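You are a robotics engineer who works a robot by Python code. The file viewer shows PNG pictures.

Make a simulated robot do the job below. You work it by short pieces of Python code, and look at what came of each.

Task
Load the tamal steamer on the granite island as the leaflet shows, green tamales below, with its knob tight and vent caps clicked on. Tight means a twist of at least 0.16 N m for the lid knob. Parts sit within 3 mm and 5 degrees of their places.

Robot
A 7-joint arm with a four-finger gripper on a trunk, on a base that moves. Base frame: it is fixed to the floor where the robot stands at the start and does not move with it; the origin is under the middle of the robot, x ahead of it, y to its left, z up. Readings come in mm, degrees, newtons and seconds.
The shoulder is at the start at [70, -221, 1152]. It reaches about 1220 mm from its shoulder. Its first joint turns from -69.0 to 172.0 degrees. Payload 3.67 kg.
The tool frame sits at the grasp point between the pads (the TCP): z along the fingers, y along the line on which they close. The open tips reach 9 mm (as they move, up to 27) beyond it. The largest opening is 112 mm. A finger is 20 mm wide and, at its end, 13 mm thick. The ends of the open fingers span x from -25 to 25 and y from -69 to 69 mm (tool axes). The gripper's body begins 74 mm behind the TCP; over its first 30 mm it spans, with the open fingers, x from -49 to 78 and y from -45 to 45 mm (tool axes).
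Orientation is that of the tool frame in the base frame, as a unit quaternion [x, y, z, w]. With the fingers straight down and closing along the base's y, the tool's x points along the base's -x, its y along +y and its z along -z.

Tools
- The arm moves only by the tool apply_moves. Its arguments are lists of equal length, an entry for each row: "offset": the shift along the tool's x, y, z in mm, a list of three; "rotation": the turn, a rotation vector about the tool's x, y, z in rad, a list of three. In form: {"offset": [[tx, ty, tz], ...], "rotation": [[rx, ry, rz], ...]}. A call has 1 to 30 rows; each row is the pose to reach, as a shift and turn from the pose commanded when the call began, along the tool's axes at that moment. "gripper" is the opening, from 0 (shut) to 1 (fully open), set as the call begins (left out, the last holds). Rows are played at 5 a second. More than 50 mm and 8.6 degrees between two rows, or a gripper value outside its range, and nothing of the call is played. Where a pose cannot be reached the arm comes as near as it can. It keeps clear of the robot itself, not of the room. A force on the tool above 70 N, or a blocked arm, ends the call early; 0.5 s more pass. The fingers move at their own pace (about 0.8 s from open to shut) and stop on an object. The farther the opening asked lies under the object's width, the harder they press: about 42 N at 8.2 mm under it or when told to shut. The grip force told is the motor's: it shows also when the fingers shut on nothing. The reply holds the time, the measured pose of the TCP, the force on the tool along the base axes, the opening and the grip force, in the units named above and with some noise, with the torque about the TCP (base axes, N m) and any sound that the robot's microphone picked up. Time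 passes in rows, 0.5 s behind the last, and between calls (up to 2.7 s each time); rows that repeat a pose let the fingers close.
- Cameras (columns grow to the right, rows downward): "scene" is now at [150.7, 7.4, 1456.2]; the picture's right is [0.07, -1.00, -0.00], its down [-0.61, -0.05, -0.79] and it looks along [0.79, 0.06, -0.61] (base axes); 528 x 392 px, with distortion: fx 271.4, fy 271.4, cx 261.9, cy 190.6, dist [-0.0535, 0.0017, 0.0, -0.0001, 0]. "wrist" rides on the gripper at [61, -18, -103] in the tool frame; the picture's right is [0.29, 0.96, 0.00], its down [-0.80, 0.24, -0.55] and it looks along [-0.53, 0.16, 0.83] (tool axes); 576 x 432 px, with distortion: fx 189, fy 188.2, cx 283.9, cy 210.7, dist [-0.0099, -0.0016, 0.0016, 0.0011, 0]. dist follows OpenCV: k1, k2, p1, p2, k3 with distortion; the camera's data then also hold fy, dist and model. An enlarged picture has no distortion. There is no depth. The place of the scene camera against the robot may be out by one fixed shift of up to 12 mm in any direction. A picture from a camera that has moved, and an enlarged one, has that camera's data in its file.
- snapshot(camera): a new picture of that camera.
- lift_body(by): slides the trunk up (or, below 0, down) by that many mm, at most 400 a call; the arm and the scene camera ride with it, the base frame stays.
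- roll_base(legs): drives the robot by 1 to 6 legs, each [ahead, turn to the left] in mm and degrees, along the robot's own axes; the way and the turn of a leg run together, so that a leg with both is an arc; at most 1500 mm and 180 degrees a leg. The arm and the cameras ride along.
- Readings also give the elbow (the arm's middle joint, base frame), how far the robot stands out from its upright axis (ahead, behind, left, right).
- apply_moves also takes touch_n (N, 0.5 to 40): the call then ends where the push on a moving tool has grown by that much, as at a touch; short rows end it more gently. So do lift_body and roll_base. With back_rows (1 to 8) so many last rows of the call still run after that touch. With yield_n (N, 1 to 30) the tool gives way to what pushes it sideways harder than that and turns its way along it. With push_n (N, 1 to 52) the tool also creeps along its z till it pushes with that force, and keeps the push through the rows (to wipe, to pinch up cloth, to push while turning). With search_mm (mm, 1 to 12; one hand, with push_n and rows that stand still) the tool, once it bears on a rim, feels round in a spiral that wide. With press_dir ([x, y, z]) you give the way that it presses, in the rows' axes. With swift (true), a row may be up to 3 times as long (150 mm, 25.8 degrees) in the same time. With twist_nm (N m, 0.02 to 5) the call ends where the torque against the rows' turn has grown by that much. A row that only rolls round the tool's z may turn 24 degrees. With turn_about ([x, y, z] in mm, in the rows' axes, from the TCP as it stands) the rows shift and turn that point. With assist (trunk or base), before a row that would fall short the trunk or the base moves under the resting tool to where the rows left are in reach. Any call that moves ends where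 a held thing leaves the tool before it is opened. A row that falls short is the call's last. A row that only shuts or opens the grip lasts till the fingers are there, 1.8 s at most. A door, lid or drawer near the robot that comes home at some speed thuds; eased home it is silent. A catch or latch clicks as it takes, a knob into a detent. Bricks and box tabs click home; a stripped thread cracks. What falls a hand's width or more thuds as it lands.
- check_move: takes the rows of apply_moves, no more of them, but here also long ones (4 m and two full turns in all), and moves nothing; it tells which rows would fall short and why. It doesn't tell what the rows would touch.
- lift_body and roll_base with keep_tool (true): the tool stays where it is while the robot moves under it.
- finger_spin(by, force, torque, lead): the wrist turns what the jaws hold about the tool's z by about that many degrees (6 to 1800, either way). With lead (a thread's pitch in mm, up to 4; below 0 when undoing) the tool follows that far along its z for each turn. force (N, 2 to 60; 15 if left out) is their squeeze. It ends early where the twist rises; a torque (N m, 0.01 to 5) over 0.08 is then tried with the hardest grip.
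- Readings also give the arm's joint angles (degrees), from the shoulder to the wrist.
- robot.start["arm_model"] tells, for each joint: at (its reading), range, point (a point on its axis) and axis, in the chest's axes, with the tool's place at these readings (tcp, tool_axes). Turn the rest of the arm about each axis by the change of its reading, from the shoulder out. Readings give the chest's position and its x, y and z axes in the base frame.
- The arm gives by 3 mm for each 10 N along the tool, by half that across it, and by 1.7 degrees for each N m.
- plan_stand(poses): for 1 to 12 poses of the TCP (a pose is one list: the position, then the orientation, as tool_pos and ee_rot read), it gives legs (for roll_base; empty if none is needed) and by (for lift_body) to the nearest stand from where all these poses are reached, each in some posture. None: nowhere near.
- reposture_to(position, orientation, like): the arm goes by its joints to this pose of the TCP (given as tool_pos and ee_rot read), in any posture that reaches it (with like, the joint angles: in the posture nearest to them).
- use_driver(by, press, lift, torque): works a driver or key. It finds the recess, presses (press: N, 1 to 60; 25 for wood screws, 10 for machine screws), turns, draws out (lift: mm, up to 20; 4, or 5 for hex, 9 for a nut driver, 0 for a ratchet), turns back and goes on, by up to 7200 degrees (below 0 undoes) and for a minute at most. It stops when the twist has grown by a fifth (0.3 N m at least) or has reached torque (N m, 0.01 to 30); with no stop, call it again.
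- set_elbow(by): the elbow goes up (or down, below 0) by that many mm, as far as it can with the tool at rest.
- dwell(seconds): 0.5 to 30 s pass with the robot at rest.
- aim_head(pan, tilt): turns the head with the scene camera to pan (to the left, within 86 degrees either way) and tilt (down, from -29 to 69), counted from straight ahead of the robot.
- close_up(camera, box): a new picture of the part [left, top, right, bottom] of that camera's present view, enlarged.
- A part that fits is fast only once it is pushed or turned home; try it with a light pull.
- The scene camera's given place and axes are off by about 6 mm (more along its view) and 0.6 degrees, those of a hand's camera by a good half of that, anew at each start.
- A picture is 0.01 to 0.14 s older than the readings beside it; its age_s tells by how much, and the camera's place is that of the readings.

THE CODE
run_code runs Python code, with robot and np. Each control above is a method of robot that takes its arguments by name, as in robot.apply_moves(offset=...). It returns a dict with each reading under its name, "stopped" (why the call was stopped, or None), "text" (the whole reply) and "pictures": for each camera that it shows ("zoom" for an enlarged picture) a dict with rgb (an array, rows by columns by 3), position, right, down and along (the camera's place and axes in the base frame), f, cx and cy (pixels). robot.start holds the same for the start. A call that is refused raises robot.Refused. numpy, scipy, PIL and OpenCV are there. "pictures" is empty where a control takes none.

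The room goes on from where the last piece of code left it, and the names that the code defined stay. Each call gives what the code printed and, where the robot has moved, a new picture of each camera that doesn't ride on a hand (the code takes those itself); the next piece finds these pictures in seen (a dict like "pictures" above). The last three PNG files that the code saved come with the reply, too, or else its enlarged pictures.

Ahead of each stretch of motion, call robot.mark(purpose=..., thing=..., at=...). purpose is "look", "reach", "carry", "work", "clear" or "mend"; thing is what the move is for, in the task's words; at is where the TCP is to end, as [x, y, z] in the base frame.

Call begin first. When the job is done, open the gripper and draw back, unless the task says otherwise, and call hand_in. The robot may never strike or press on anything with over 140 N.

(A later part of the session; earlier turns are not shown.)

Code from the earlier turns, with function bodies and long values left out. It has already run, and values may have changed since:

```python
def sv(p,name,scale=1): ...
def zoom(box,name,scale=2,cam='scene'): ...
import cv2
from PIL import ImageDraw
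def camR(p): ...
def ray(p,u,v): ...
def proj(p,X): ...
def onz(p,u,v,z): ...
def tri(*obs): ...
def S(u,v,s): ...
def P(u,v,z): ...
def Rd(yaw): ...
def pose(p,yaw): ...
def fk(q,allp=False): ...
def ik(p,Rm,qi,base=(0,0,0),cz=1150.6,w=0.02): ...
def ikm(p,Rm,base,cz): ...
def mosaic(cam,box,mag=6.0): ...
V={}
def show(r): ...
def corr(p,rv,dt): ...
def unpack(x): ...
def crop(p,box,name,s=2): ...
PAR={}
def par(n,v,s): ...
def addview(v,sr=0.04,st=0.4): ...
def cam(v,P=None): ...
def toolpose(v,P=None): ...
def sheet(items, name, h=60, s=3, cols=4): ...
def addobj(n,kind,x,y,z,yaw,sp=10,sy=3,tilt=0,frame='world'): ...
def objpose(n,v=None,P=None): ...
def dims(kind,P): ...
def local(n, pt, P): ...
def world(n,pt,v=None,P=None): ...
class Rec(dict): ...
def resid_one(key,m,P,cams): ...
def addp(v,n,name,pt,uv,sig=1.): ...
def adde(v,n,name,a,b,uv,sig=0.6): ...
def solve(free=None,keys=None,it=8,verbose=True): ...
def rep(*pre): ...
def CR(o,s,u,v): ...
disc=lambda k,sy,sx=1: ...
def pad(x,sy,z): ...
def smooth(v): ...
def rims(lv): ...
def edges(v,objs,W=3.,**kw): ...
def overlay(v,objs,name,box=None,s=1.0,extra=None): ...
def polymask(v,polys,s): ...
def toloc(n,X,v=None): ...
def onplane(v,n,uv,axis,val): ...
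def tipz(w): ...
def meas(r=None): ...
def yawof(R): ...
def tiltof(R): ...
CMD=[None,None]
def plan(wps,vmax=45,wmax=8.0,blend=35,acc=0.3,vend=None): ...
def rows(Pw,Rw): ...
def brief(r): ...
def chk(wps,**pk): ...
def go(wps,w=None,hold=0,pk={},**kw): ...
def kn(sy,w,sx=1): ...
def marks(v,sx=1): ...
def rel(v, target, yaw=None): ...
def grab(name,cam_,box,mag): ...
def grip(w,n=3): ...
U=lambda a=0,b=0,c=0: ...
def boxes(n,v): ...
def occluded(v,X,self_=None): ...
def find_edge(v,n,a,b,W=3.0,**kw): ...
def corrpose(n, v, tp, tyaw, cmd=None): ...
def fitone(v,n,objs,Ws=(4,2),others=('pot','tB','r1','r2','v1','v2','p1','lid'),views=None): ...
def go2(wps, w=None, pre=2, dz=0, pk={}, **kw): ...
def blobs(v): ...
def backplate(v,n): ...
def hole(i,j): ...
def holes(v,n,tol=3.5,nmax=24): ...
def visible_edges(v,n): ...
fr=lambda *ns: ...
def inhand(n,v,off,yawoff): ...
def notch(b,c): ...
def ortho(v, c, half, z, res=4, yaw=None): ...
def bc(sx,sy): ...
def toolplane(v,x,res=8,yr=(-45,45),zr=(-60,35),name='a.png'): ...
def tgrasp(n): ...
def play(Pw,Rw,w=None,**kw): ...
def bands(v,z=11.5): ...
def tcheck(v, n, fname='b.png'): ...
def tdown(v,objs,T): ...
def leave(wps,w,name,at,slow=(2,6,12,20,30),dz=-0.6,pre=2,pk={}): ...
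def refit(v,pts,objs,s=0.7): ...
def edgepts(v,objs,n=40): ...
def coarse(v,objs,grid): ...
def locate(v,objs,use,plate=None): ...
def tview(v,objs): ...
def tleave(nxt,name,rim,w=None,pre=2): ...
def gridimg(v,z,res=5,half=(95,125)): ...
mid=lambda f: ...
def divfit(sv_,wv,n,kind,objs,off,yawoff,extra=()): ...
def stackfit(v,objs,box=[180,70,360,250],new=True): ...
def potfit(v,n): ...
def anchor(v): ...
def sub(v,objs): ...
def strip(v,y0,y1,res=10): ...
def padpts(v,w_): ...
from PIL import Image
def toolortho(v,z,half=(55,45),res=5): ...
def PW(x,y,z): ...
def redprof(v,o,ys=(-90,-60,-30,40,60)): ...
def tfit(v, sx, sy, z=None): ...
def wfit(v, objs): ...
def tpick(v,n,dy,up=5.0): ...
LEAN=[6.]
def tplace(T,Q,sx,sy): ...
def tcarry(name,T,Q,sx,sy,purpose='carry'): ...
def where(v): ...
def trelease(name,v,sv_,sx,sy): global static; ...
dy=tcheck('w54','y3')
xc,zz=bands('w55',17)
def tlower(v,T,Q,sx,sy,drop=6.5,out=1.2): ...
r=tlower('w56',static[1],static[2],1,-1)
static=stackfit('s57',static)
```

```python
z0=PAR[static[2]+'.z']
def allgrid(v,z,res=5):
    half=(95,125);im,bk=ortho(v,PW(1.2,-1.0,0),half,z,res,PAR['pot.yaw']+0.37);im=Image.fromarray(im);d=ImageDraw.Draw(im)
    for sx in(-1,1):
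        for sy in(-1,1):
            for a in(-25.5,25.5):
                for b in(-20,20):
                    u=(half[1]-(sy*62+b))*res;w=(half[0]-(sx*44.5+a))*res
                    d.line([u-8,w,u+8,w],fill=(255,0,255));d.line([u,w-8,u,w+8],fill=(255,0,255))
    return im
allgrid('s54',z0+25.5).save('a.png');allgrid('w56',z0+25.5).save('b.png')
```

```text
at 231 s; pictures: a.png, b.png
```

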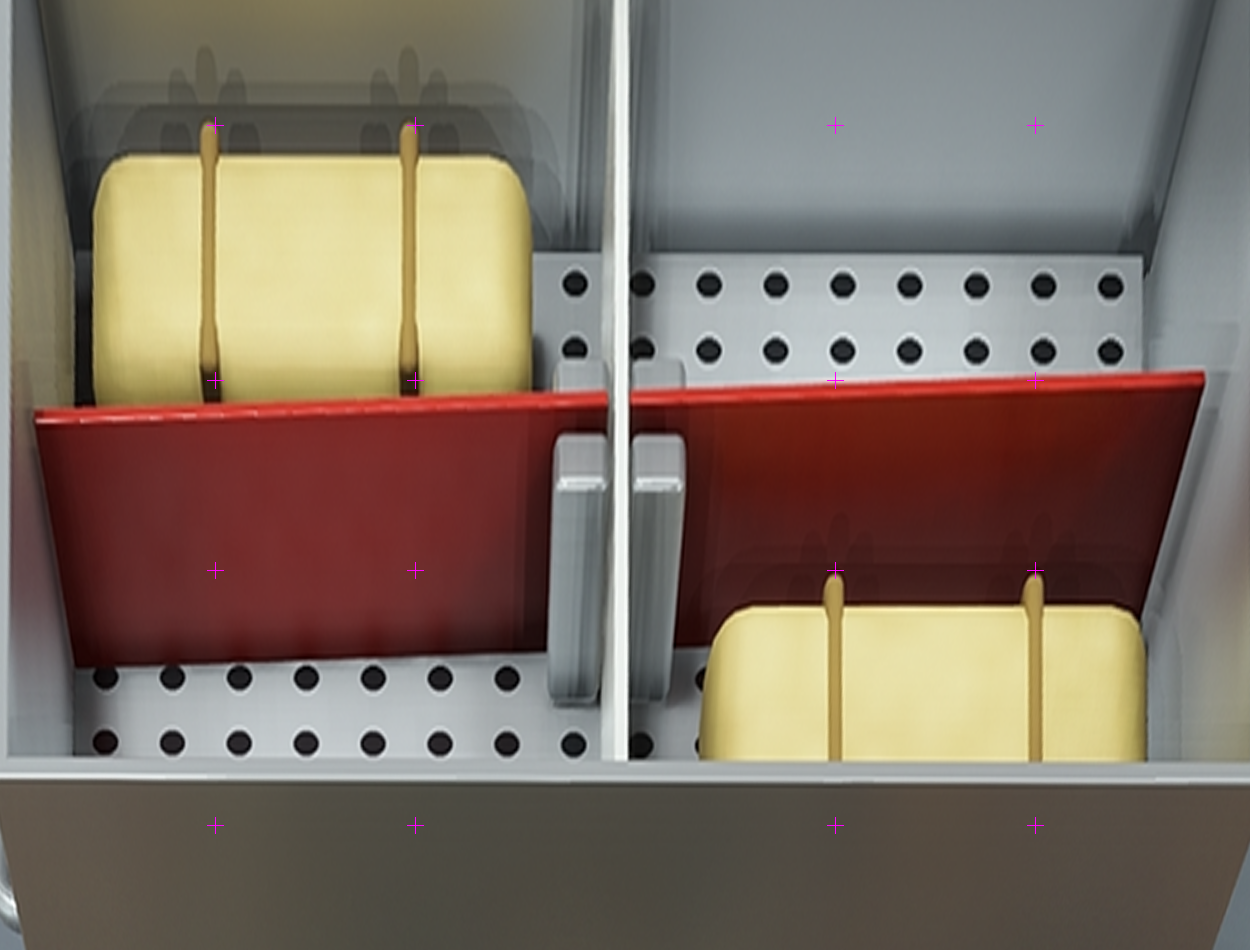

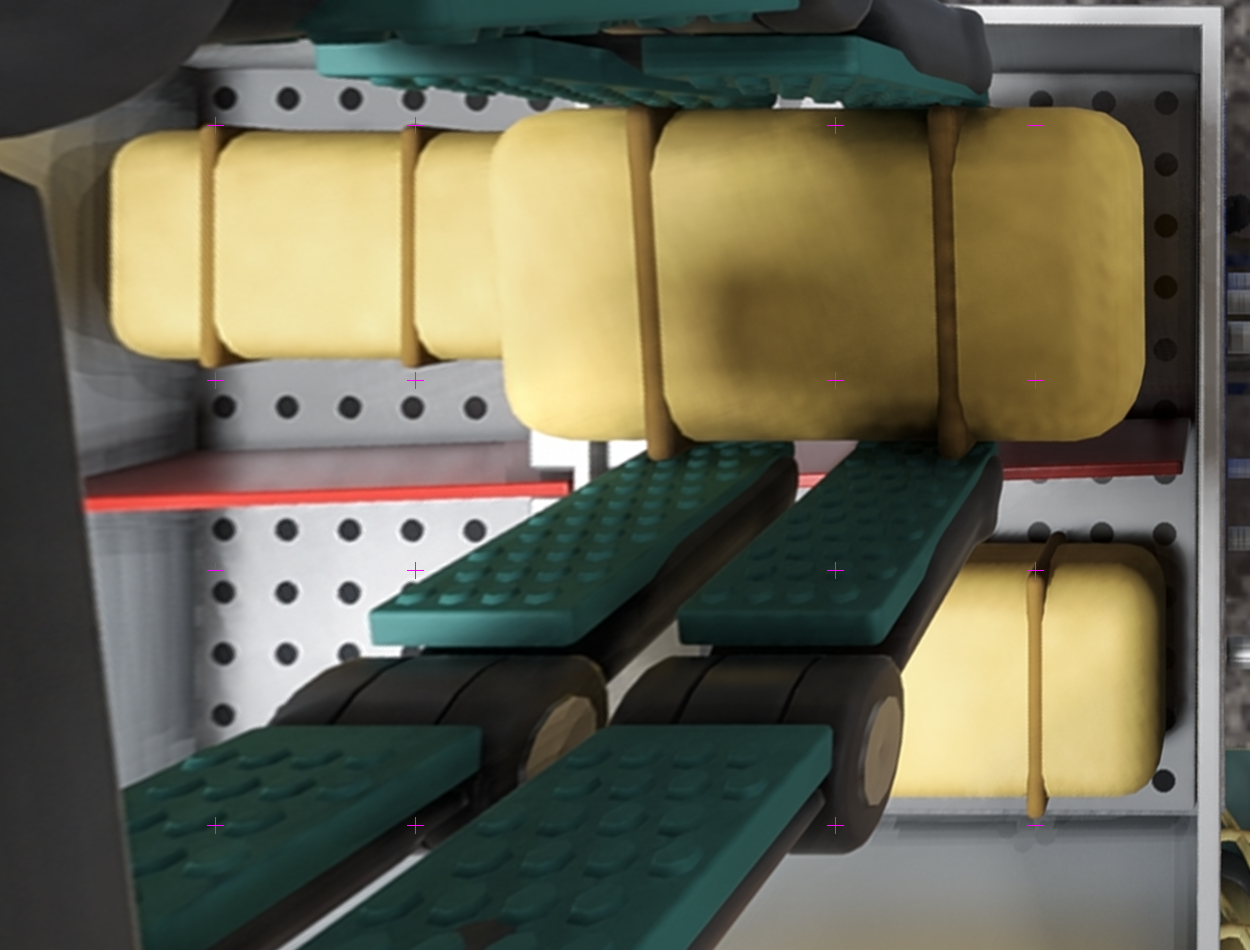

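```python
trelease('yellow tamal 3','w58','s58',1,-1)
```

```text
t=232.2 stop=None pos=[784.0, -9.5, 1116.6] F=[-0.5, 0.6, -0.5] T=[0.02, -0.01, 0.02] w=51.6 g=0.0 q=[135.8, 48.5, 54.8, 114.5, -67.8, -78.7, -21.6]
   > mean force: [0.24, -0.22, 0.33]
   > joints allow a turn about the tool's z of: [270.0, -150.0]
   tcp [ 784.15   -9.52 1116.36] yaw 94.18 tilt [ 0.33 -5.03] err [ 0.39 -0.21 -1.1 ] yawerr -0.04
s58 anchors 19 rms px 0.19
t2_s58 in pot frame [  0.72  -0.23 111.59] yaw 0.16
q2_s58 in pot frame [ 1.65  0.57 63.14] yaw 0.19
R2_s58 in pot frame [ 1.42  0.81 98.82] yaw -1.98
W2_s58 in pot frame [-0.06  0.62 98.85] yaw 0.28
n 22 median|r| 0.73
  bad (('w58', 't2_s58', "((-1, -1, 'i'), (1, -1, 'i'))"), [-2.0, -3.9])
holes 0
w58 rx=-0.03(0.03) ry=-0.03(0.02) rz=-0.07(0.03) x=0.74(0.08) y=-0.84(0.09) z=-0.11(0.06)
bands [[20.4, 20.3, 20.1, 20.0, 20.3], [-19.1, -19.4, -19.8, -20.1, -20.4]] -> x 0.27 z 22.91
(np.float64(0.26794048451069585), np.float64(22.912320151013503))
at 232 s; pictures: scene, a.png, b.png
```

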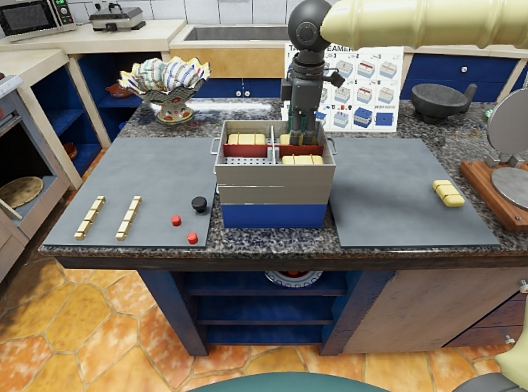

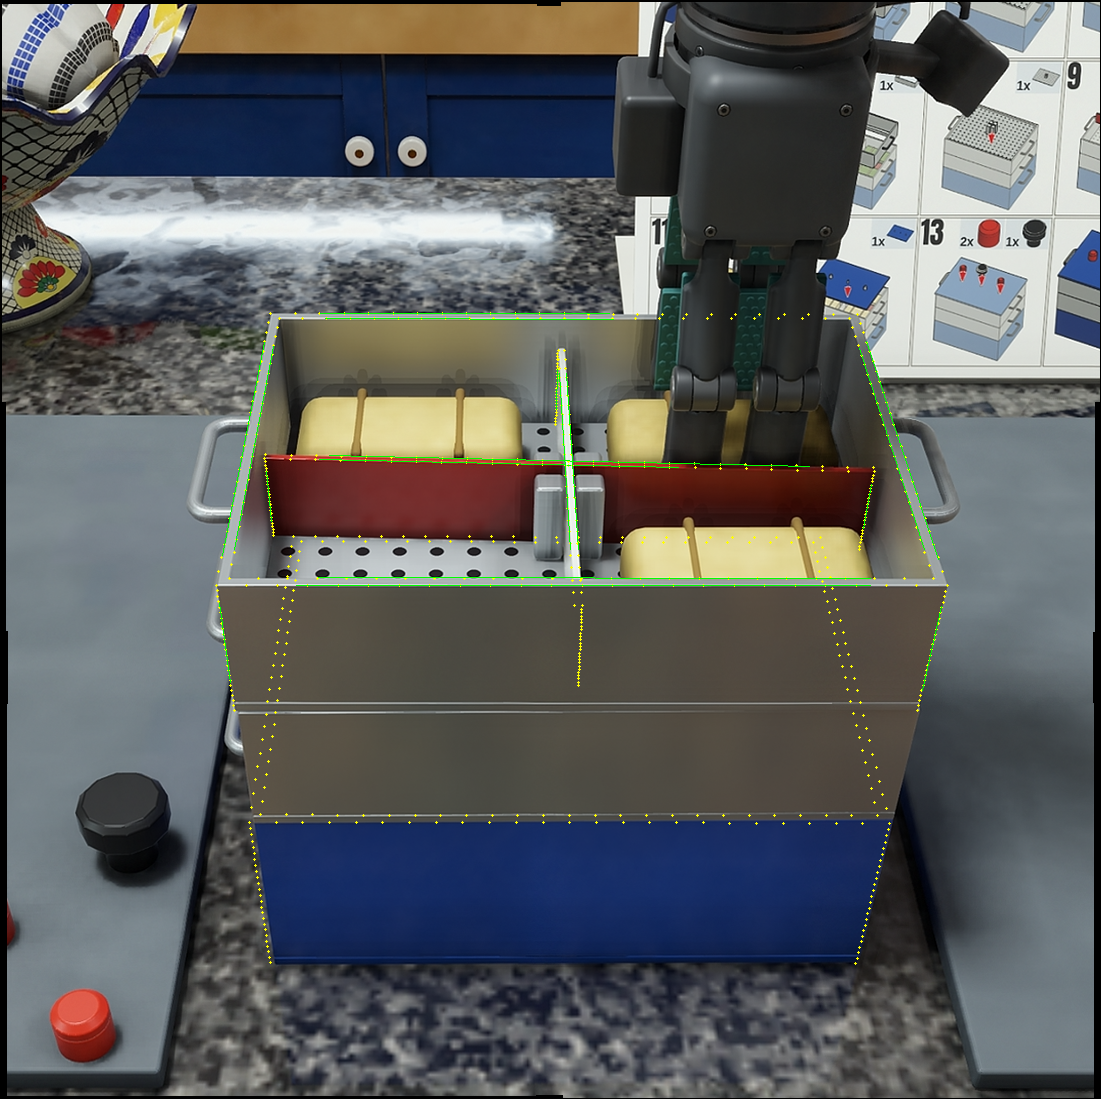

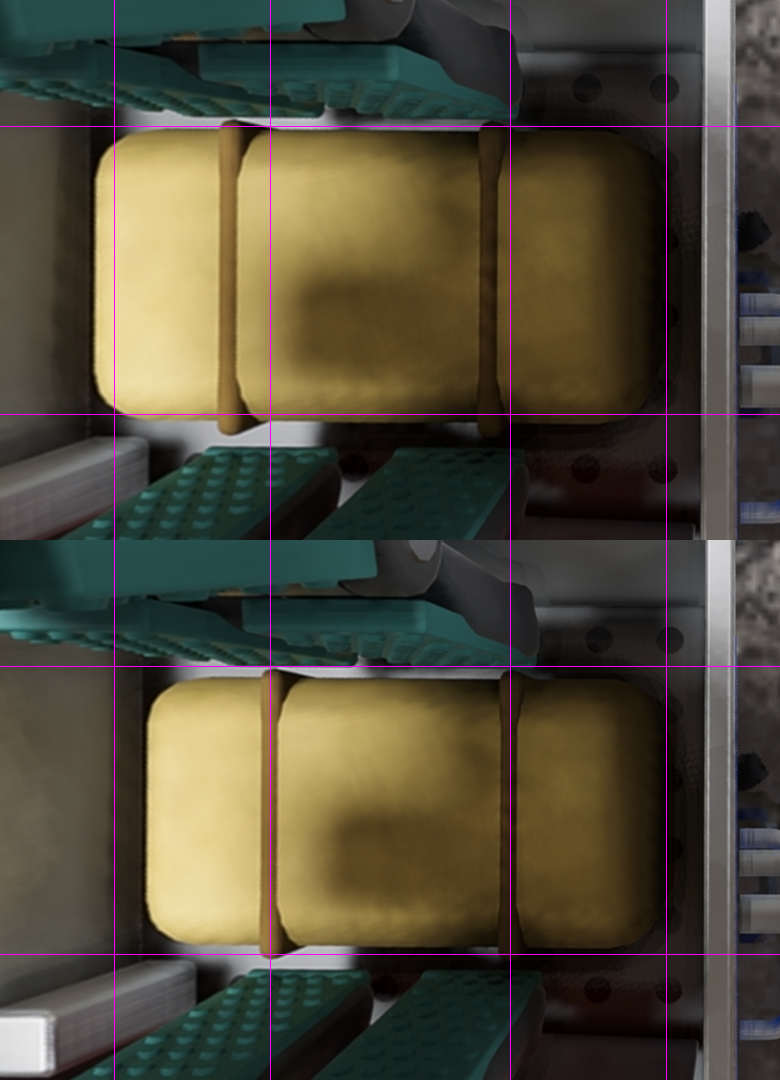

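```python
r=tleave('y4','yellow tamal 4',1116,pre=0)
grab('w59','wrist',[100,40,450,320],3);dy=tcheck('w59','y4');print(dy)
```

```text
rows 20
t=237.3 stop=None pos=[785.5, -432.5, 1005.2] F=[-0.7, -0.5, 0.0] T=[0.01, 0.0, -0.04] w=51.6 g=0.1 q=[150.2, 95.1, 41.3, 111.0, -90.0, -102.3, 29.2]
   > joints allow a turn about the tool's z of: [140.0, -200.0]
   tcp [ 785.07 -433.53 1004.87] yaw 5.93 tilt [0.18 0.13] err [ 0.07  1.05 -0.13] yawerr -0.06
elbow [379.1, -671.9, 1122.0]
tie offsets along the tamal [[-0.7, -0.7, -0.6, -0.7, -0.6], [-0.9, -0.8, -0.8, -0.7, -0.8]]
-0.7416048863885845
at 237 s; pictures: scene, b.png
```

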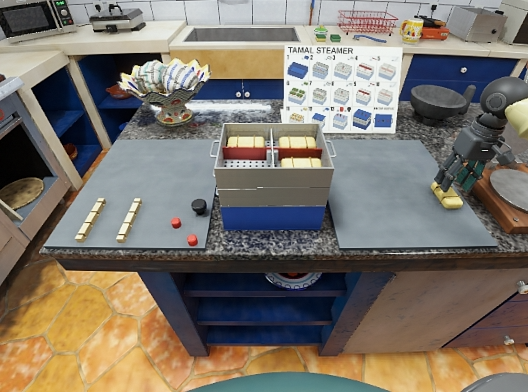

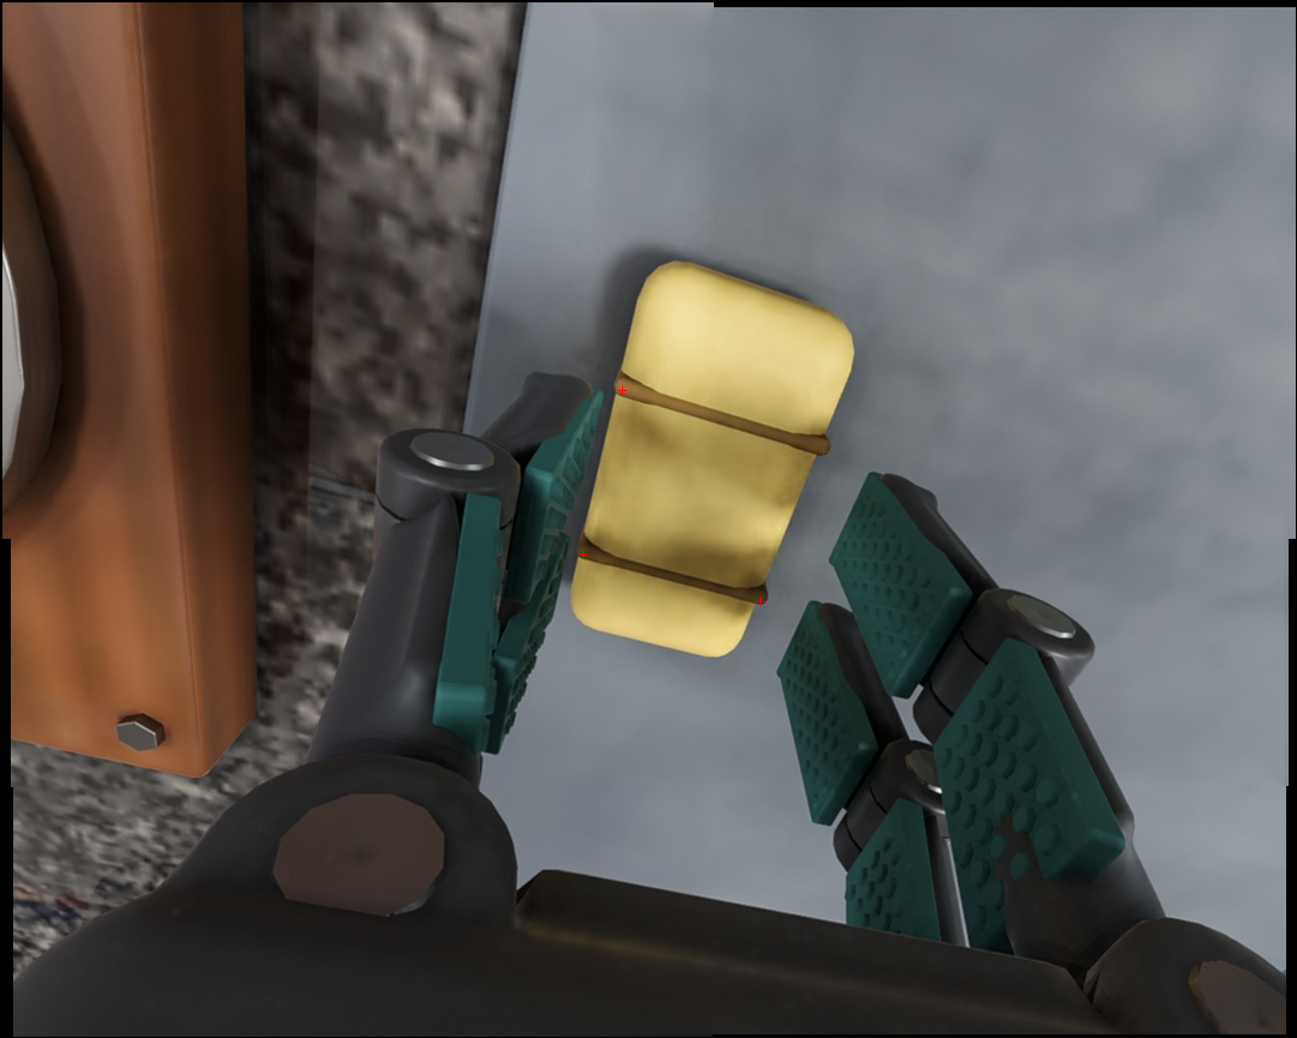

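```python
tpick('w59','y4',dy,up=5.0)
grab('w60','wrist',[200,80,400,280],3);xc,zz=bands('w60',17);assert zz<19
TX=[-42.9,-0.2];LEAN[0]=6.
r=tcarry('yellow tamal 4',static[1],static[2],-1,1);print(r['elbow'])
static=stackfit('s61',static)
tview('w61',static);print(bands('w61',17))
overlay('w61',[static[1],static[3],static[4],'lid'],'b.png',None,1.0)
```

```text
rows 4
t=238.6 stop=None pos=[785.4, -434.2, 973.0] F=[-0.2, -0.2, 0.7] T=[0.01, -0.01, 0.02] w=59.8 g=0.0 q=[148.6, 95.9, 39.9, 111.6, -91.7, -99.7, 29.1]
   > joints allow a turn about the tool's z of: [140.0, -200.0]
   tcp [ 784.82 -434.98  973.88] yaw 5.97 tilt [0.09 0.17] err [ 0.13 -1.35 -0.45] yawerr -0.04
t=239.4 stop=None pos=[785.7, -434.1, 973.3] F=[-1.0, 1.1, 1.7] T=[-0.01, -0.01, 0.0] w=48.0 g=17.1 q=[148.5, 95.9, 39.8, 111.3, -92.0, -99.7, 28.8]
   > mean force: [-0.09, 0.22, 0.84]
   > joints allow a turn about the tool's z of: [140.0, -200.0]
   tcp [ 785.42 -434.77  973.06] yaw 6.03 tilt [-0.32  0.04] err [ 0.73 -1.14 -1.27] yawerr 0.01
48.0 17.1
bands [[20.0, 20.1, 20.0, 20.0, 20.1], [-20.3, -20.3, -20.3, -20.2, -20.3]] -> x 0.4 z 15.97
rows 21
t=244.0 stop=None pos=[693.4, 107.6, 1168.0] F=[-0.5, -0.5, -1.3] T=[0.0, 0.04, 0.01] w=48.0 g=16.8 q=[132.7, 37.3, 64.5, 111.8, -52.3, -82.9, -13.9]
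   > joints allow a turn about the tool's z of: [250.0, -170.0]
   tcp [ 693.16  107.46 1167.08] yaw 94.72 tilt [-0.58  6.07] err [-0.18  0.36 -1.3 ] yawerr 0.13
[614.9, -358.7, 1440.2]
s61 anchors 20 rms px 0.26
t2_s61 in pot frame [  0.67  -0.26 111.57] yaw 0.16
q2_s61 in pot frame [ 1.62  0.53 63.14] yaw 0.14
R2_s61 in pot frame [ 1.25  0.76 98.83] yaw -1.86
W2_s61 in pot frame [-0.22  0.53 98.85] yaw 0.32
n 50 median|r| 0.41
holes 13
w61 rx=-0.03(0.04) ry=-0.07(0.03) rz=0.04(0.03) x=0.46(0.13) y=-0.98(0.11) z=-0.89(0.10)
bands [[20.1, 20.1, 20.1, 20.2, 20.1], [-20.2, -20.1, -20.2, -20.2, -20.2]] -> x 0.5 z 15.92
(np.float64(0.504564553594399), np.float64(15.924984470111994))
at 244 s; pictures: scene, a.png, b.png
```

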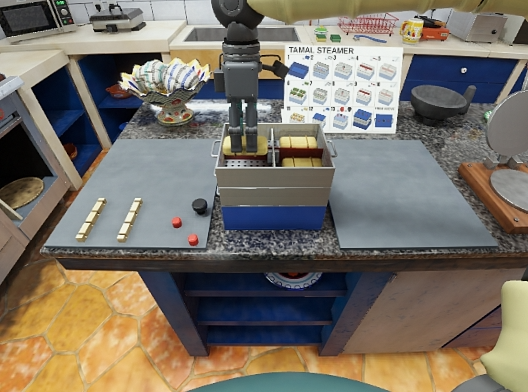

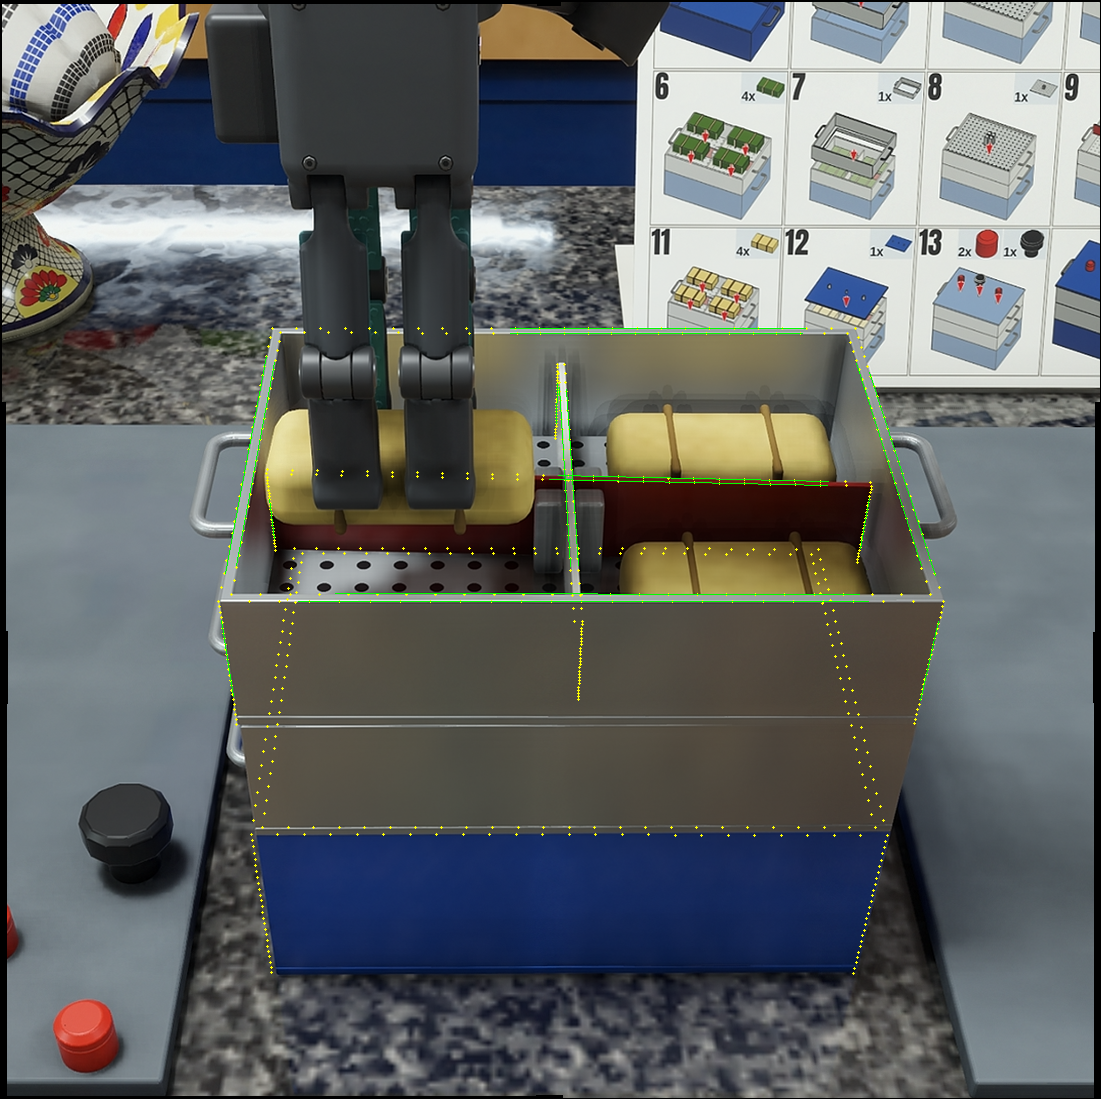

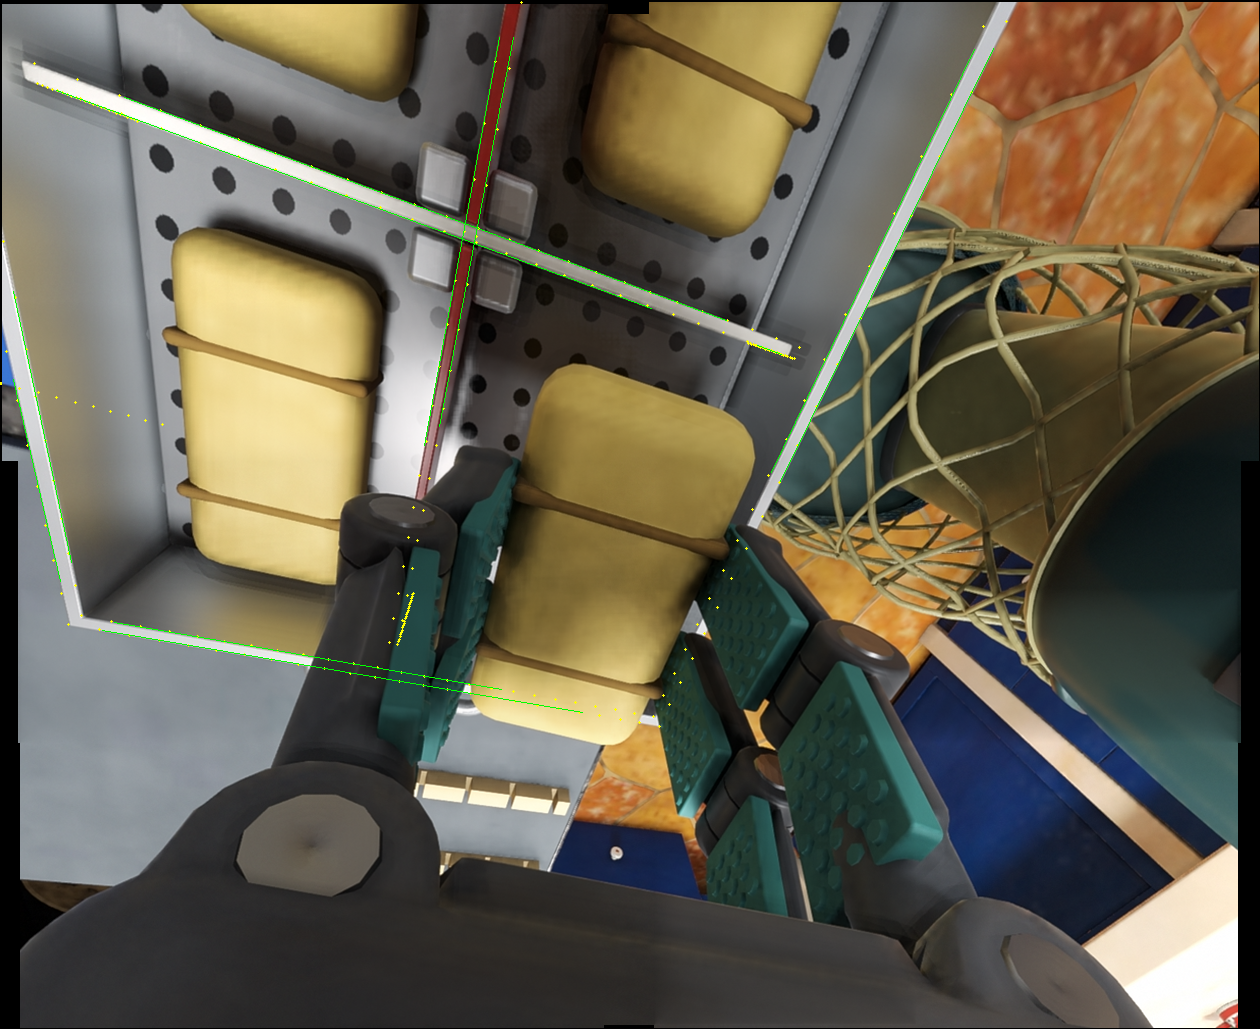

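```python
r=tlower('w61',static[1],static[2],-1,1,drop=7,out=0)
tview('w62',static);where('w62')
overlay('w62',[static[1],static[3],static[4],'lid'],'b.png',None,1.0)
```

```text
bands [[20.1, 20.1, 20.1, 20.2, 20.1], [-20.2, -20.1, -20.2, -20.2, -20.2]] -> x 0.5 z 15.92
rows 12
t=247.3 stop=None pos=[692.1, 107.6, 1115.1] F=[-0.5, -0.5, -0.9] T=[-0.02, 0.03, -0.01] w=48.0 g=16.8 q=[129.8, 37.4, 62.9, 114.3, -55.8, -79.2, -12.6]
   > joints allow a turn about the tool's z of: [250.0, -170.0]
   tcp [ 692.82  107.64 1114.97] yaw 94.76 tilt [-0.65  5.97] err [-0.32 -1.37 -1.14] yawerr 0.16
height over planned seat -1.1
n 28 median|r| 0.69
  bad (('w62', 'q2_s61', 'holes'), [-4.2, -5.1, 0.5, 0.3])
holes 7
w62 rx=0.02(0.04) ry=-0.03(0.03) rz=-0.04(0.03) x=1.01(0.09) y=-0.36(0.08) z=-0.33(0.08)
bands [[20.1, 20.1, 20.1, 20.1, 20.2], [-20.2, -20.2, -20.2, -20.2, -20.2]] -> x 0.53 z 15.84
tamal centre in pot frame [-43.16  60.96] bottom over plate 6.6 yaw 0.49
at 247 s; pictures: scene, b.png
```

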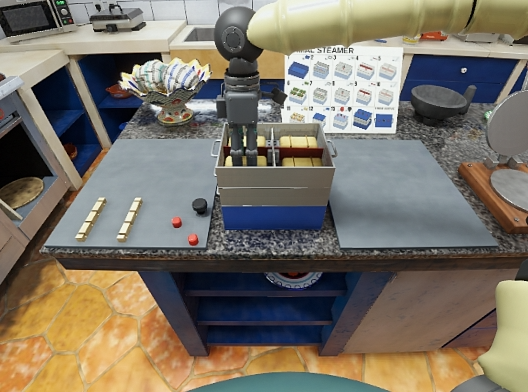

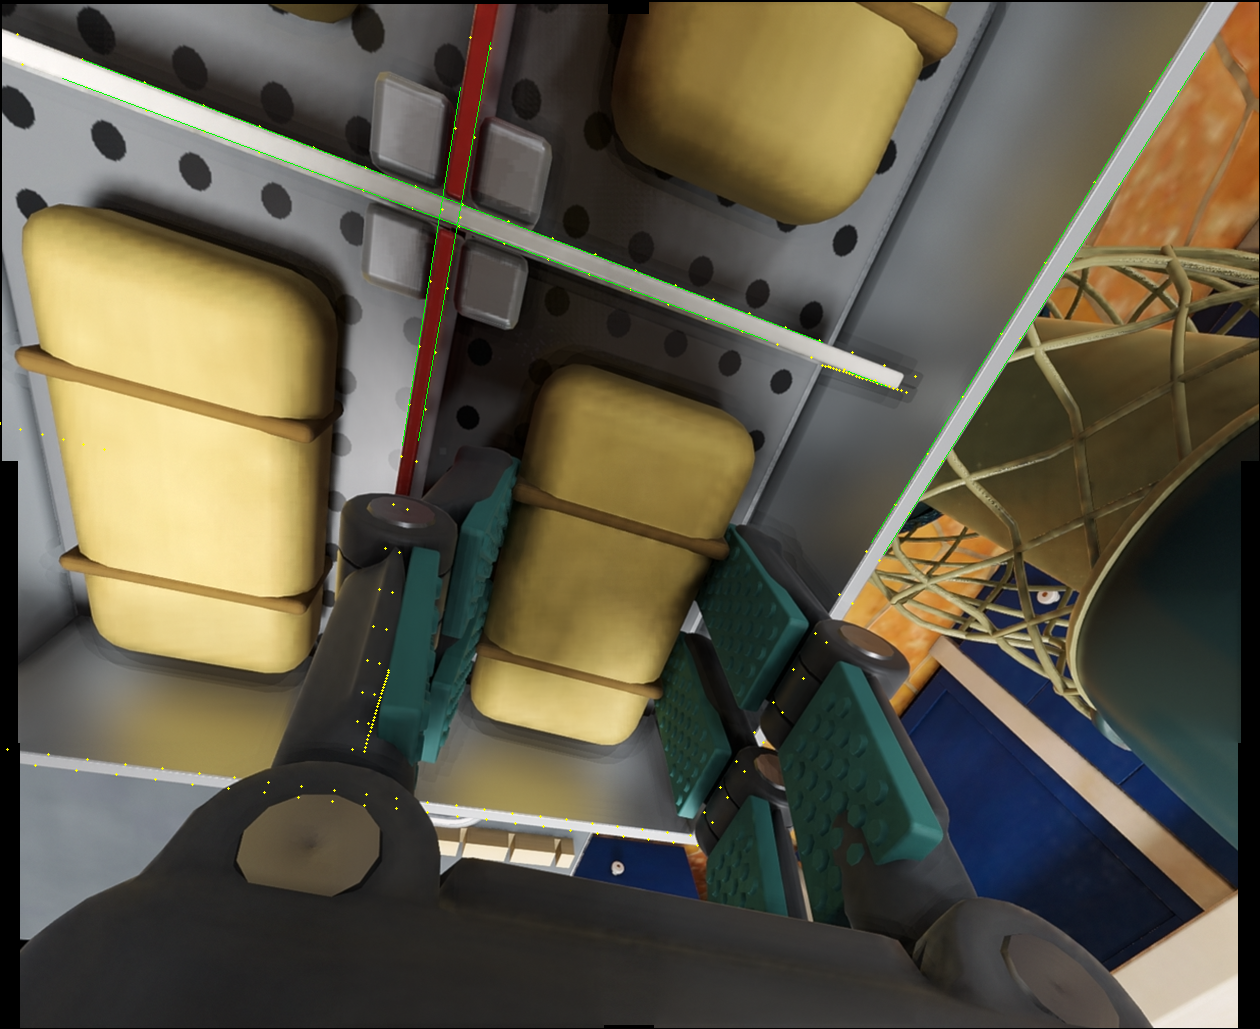

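```python
trelease('yellow tamal 4','w63','s63',-1,1)
allgrid('w63',z0+25.5).save('c.png')
```

```text
t=248.3 stop=None pos=[691.7, 107.8, 1114.9] F=[-0.1, 0.6, -0.7] T=[0.0, 0.0, 0.04] w=51.5 g=0.1 q=[129.8, 37.4, 62.9, 114.3, -55.8, -79.1, -12.6]
   > mean force: [-0.15, -0.01, -0.23]
   > joints allow a turn about the tool's z of: [250.0, -170.0]
   tcp [ 692.45  107.85 1114.73] yaw 94.77 tilt [-0.64  5.99] err [-0.37  0.21 -0.24] yawerr 0.07
s63 anchors 18 rms px 0.19
t2_s63 in pot frame [  0.75  -0.28 111.56] yaw 0.19
q2_s63 in pot frame [ 1.62  0.53 63.14] yaw 0.14
R2_s63 in pot frame [ 1.54  0.64 98.84] yaw -2.07
W2_s63 in pot frame [-0.39  0.5  98.84] yaw 0.39
n 26 median|r| 0.69
holes 6
w63 rx=-0.02(0.04) ry=-0.01(0.03) rz=-0.01(0.03) x=1.17(0.09) y=-0.46(0.08) z=-0.36(0.08)
bands [[20.2, 20.4, 20.5, 20.8, 20.9], [-20.4, -20.0, -19.6, -19.2, -18.8]] -> x 0.83 z 22.24
(np.float64(0.8330223095293263), np.float64(22.240895020058062))
at 248 s; pictures: scene, a.png, b.png, c.png
```

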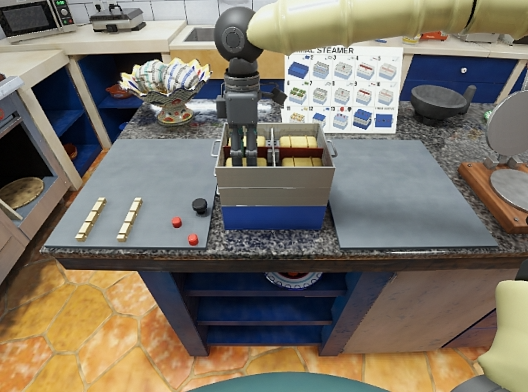

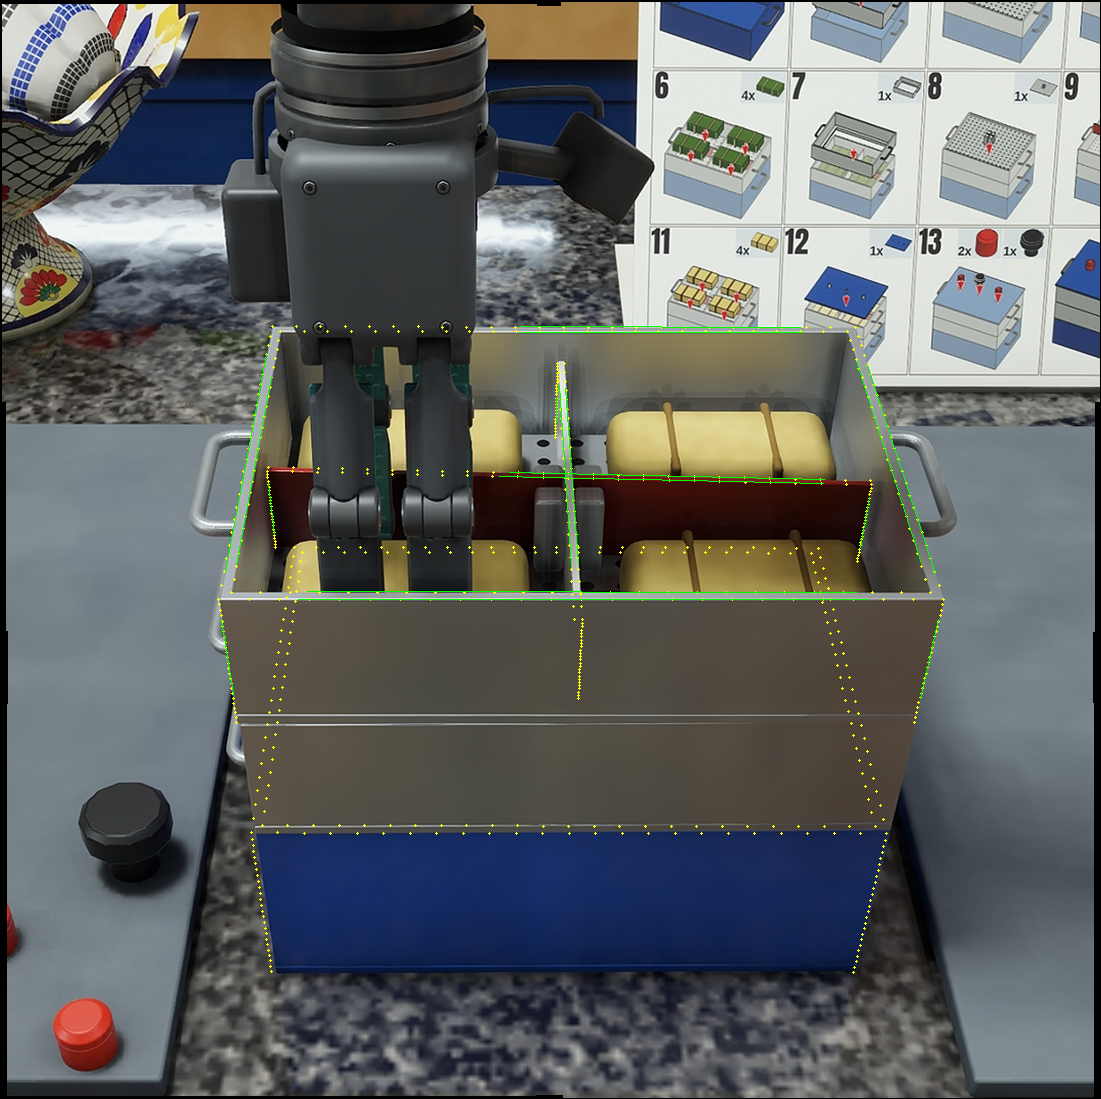

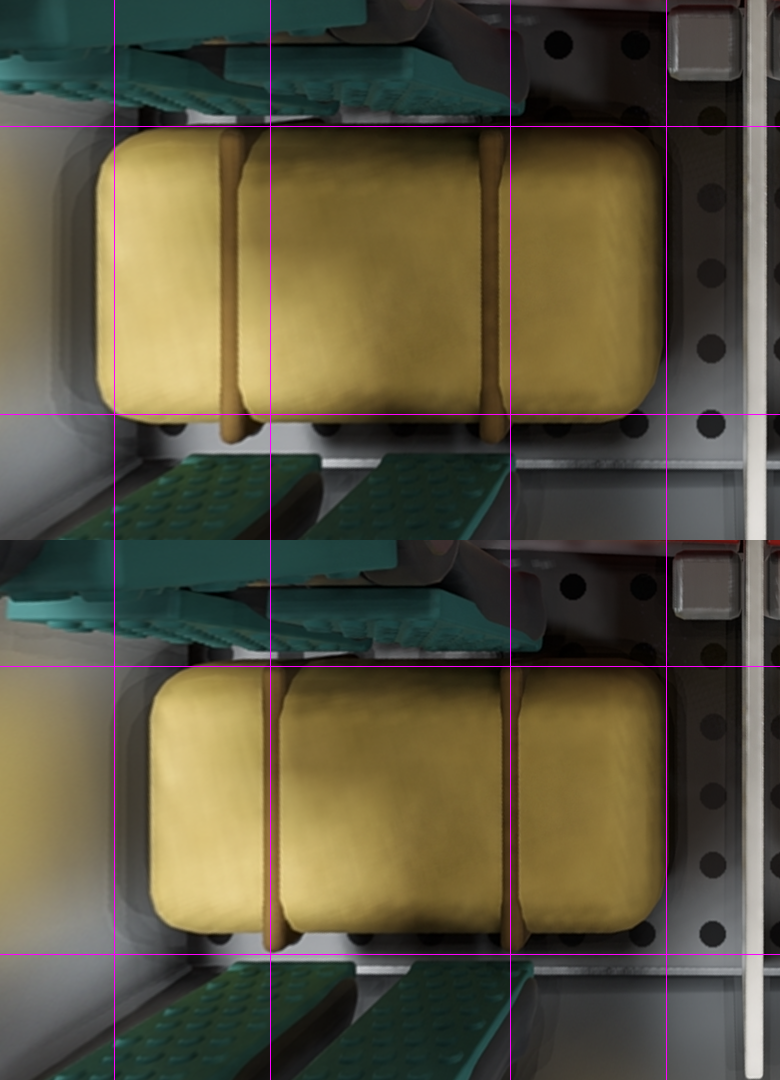

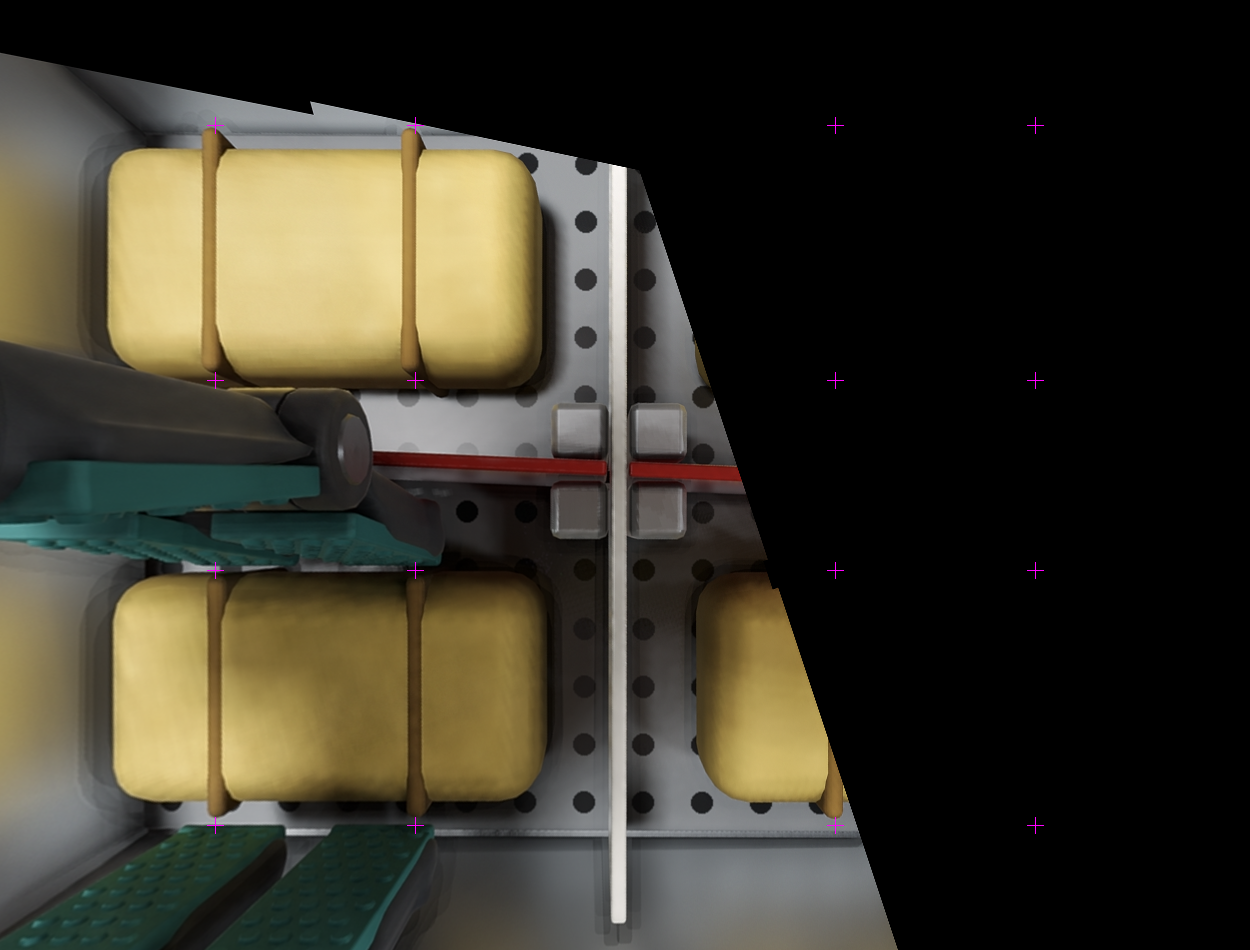

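```python
def sideview(v,X,half=(14,14),res=14):
    # vertical plane through X that faces the camera
    c=cam(v);d=X-c['position'];d[2]=0;d/=np.linalg.norm(d);rt=np.array([d[1],-d[0],0])
    a=np.arange(-half[0]*res,half[0]*res)/res;b=np.arange(-half[1]*res,half[1]*res)/res
    A,B=np.meshgrid(-a,b,indexing='ij');P=X+A.reshape(-1,1)*np.array([0,0,1.])+B.reshape(-1,1)*rt
    uv=proj(c,P).reshape(len(a),len(b),2).astype(np.float32)
    el=np.degrees(np.arctan2(c['position'][2]-X[2],np.linalg.norm((X-c['position'])[:2])))
    return cv2.remap(V[v]['rgb'],uv[...,0],uv[...,1],cv2.INTER_CUBIC),el
Lc=np.array([PAR['lid.x'],PAR['lid.y'],PAR['lid.z']]);print(Lc,PAR['lid.yaw'])
rowsI=[]
for v in ['w47','w57','w3','w2']:
    ims=[]
    for y in(68.5,0,-68.5):
        X=Lc+np.array(U(0,y,7));uv=proj(cam(v),X[None])[0];print(v,y,uv.round(),round(np.linalg.norm(X-cam(v)['position'])))
        im=cv2.getRectSubPix(V[v]['rgb'],(80,80),(float(uv[0]),float(uv[1])));ims.append(cv2.resize(im,(320,320),interpolation=cv2.INTER_CUBIC))
    rowsI.append(np.hstack(ims))
Image.fromarray(np.vstack(rowsI)).save('a.png')
```

```text
[976.9   66.21 934.62] 4.327842567789192
w47 68.5 [187. 326.] 338
w47 0 [174. 123.] 332
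w47 -68.5 [ 156. -162.] 340
w57 68.5 [213. 575.] 383
w57 0 [205. 453.] 355
w57 -68.5 [194. 296.] 338
w3 68.5 [559. 547.] 300
w3 0 [548. 375.] 278
w3 -68.5 [531. 130.] 272
w2 68.5 [426. 548.] 252
w2 0 [238. 502.] 280
w2 -68.5 [ 30. 450.] 321
at 248 s; pictures: a.png
```

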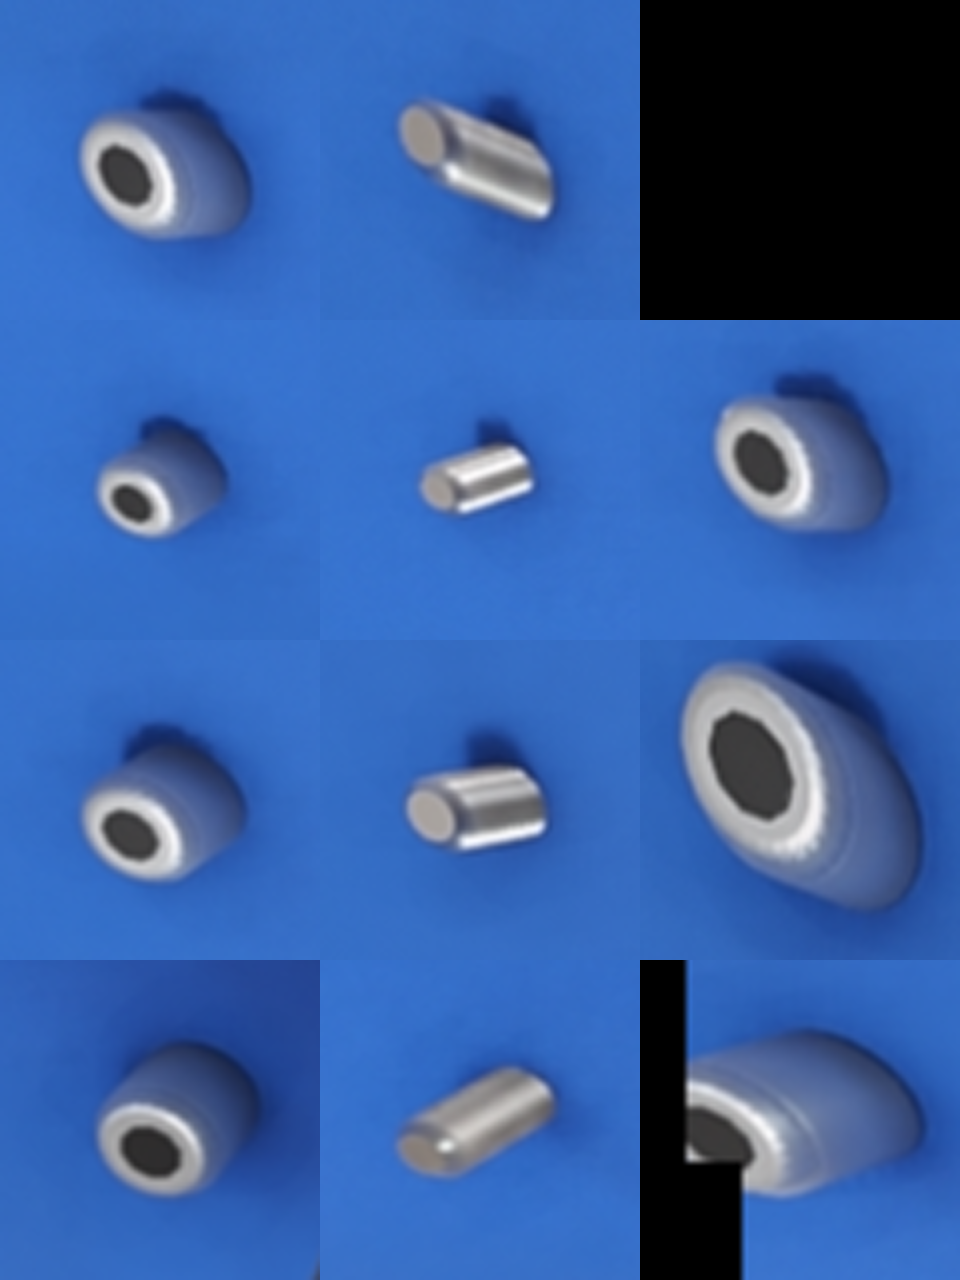

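```python
obs={68.5:{'w47':(125,175),'w57':(131,183),'w3':(130,195),'w2':(151,192)},0:{'w47':(104,135),'w57':(120,170),'w3':(111,176),'w2':(103,193)},-68.5:{'w57':(121,142),'w3':(111,125)}}
TOP={}
for y,o in obs.items():
    X=Lc+np.array(U(0,y,7));L=[]
    for v,(a,b) in o.items():
        uv=proj(cam(v),X[None])[0]+(np.array([a,b])-159.5)/4;L.append((cam(v),*uv))
    P_,res=tri(*L);TOP[y]=P_;print(y,P_,toloc('lid',P_),res)
ims=[]
for y,v in[(68.5,'w47'),(0,'w47'),(-68.5,'w57'),(0,'w2')]:
    im,el=sideview(v,np.r_[TOP[y][:2],Lc[2]+7],(22,11),14);print(el);im=Image.fromarray(im);d=ImageDraw.Draw(im)
    for b in range(-10,11,1): d.line([(11+b)*14,22*14-(6 if b%5 else 14),(11+b)*14,22*14],fill=(255,255,0))
    for h in(0,TOP[y][2]-Lc[2]): d.line([0,(29-h)*14,308,(29-h)*14],fill=(255,0,0))
    ims.append(np.array(im))
Image.fromarray(np.hstack(ims)).save('a.png')
Image.fromarray(np.vstack([np.hstack([strip(v,85,135),strip(v,-135,-85)]) for v in('s5','s43','s63')])).save('b.png')
```

```text
68.5 [971.78 136.03 947.42] [ 0.16 70.01 12.8 ] [0.18, 0.37, 0.43, 0.06]
0 [976.88  66.29 949.18] [-0.01  0.09 14.56] [0.25, 0.44, 0.68, 0.04]
-68.5 [984.    -2.88 944.56] [  1.86 -69.42   9.94] [0.16, 0.16]
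54.30434757612842
55.80561403463367
54.92732397739205
45.36113637425353
at 248 s; pictures: a.png, b.png
```

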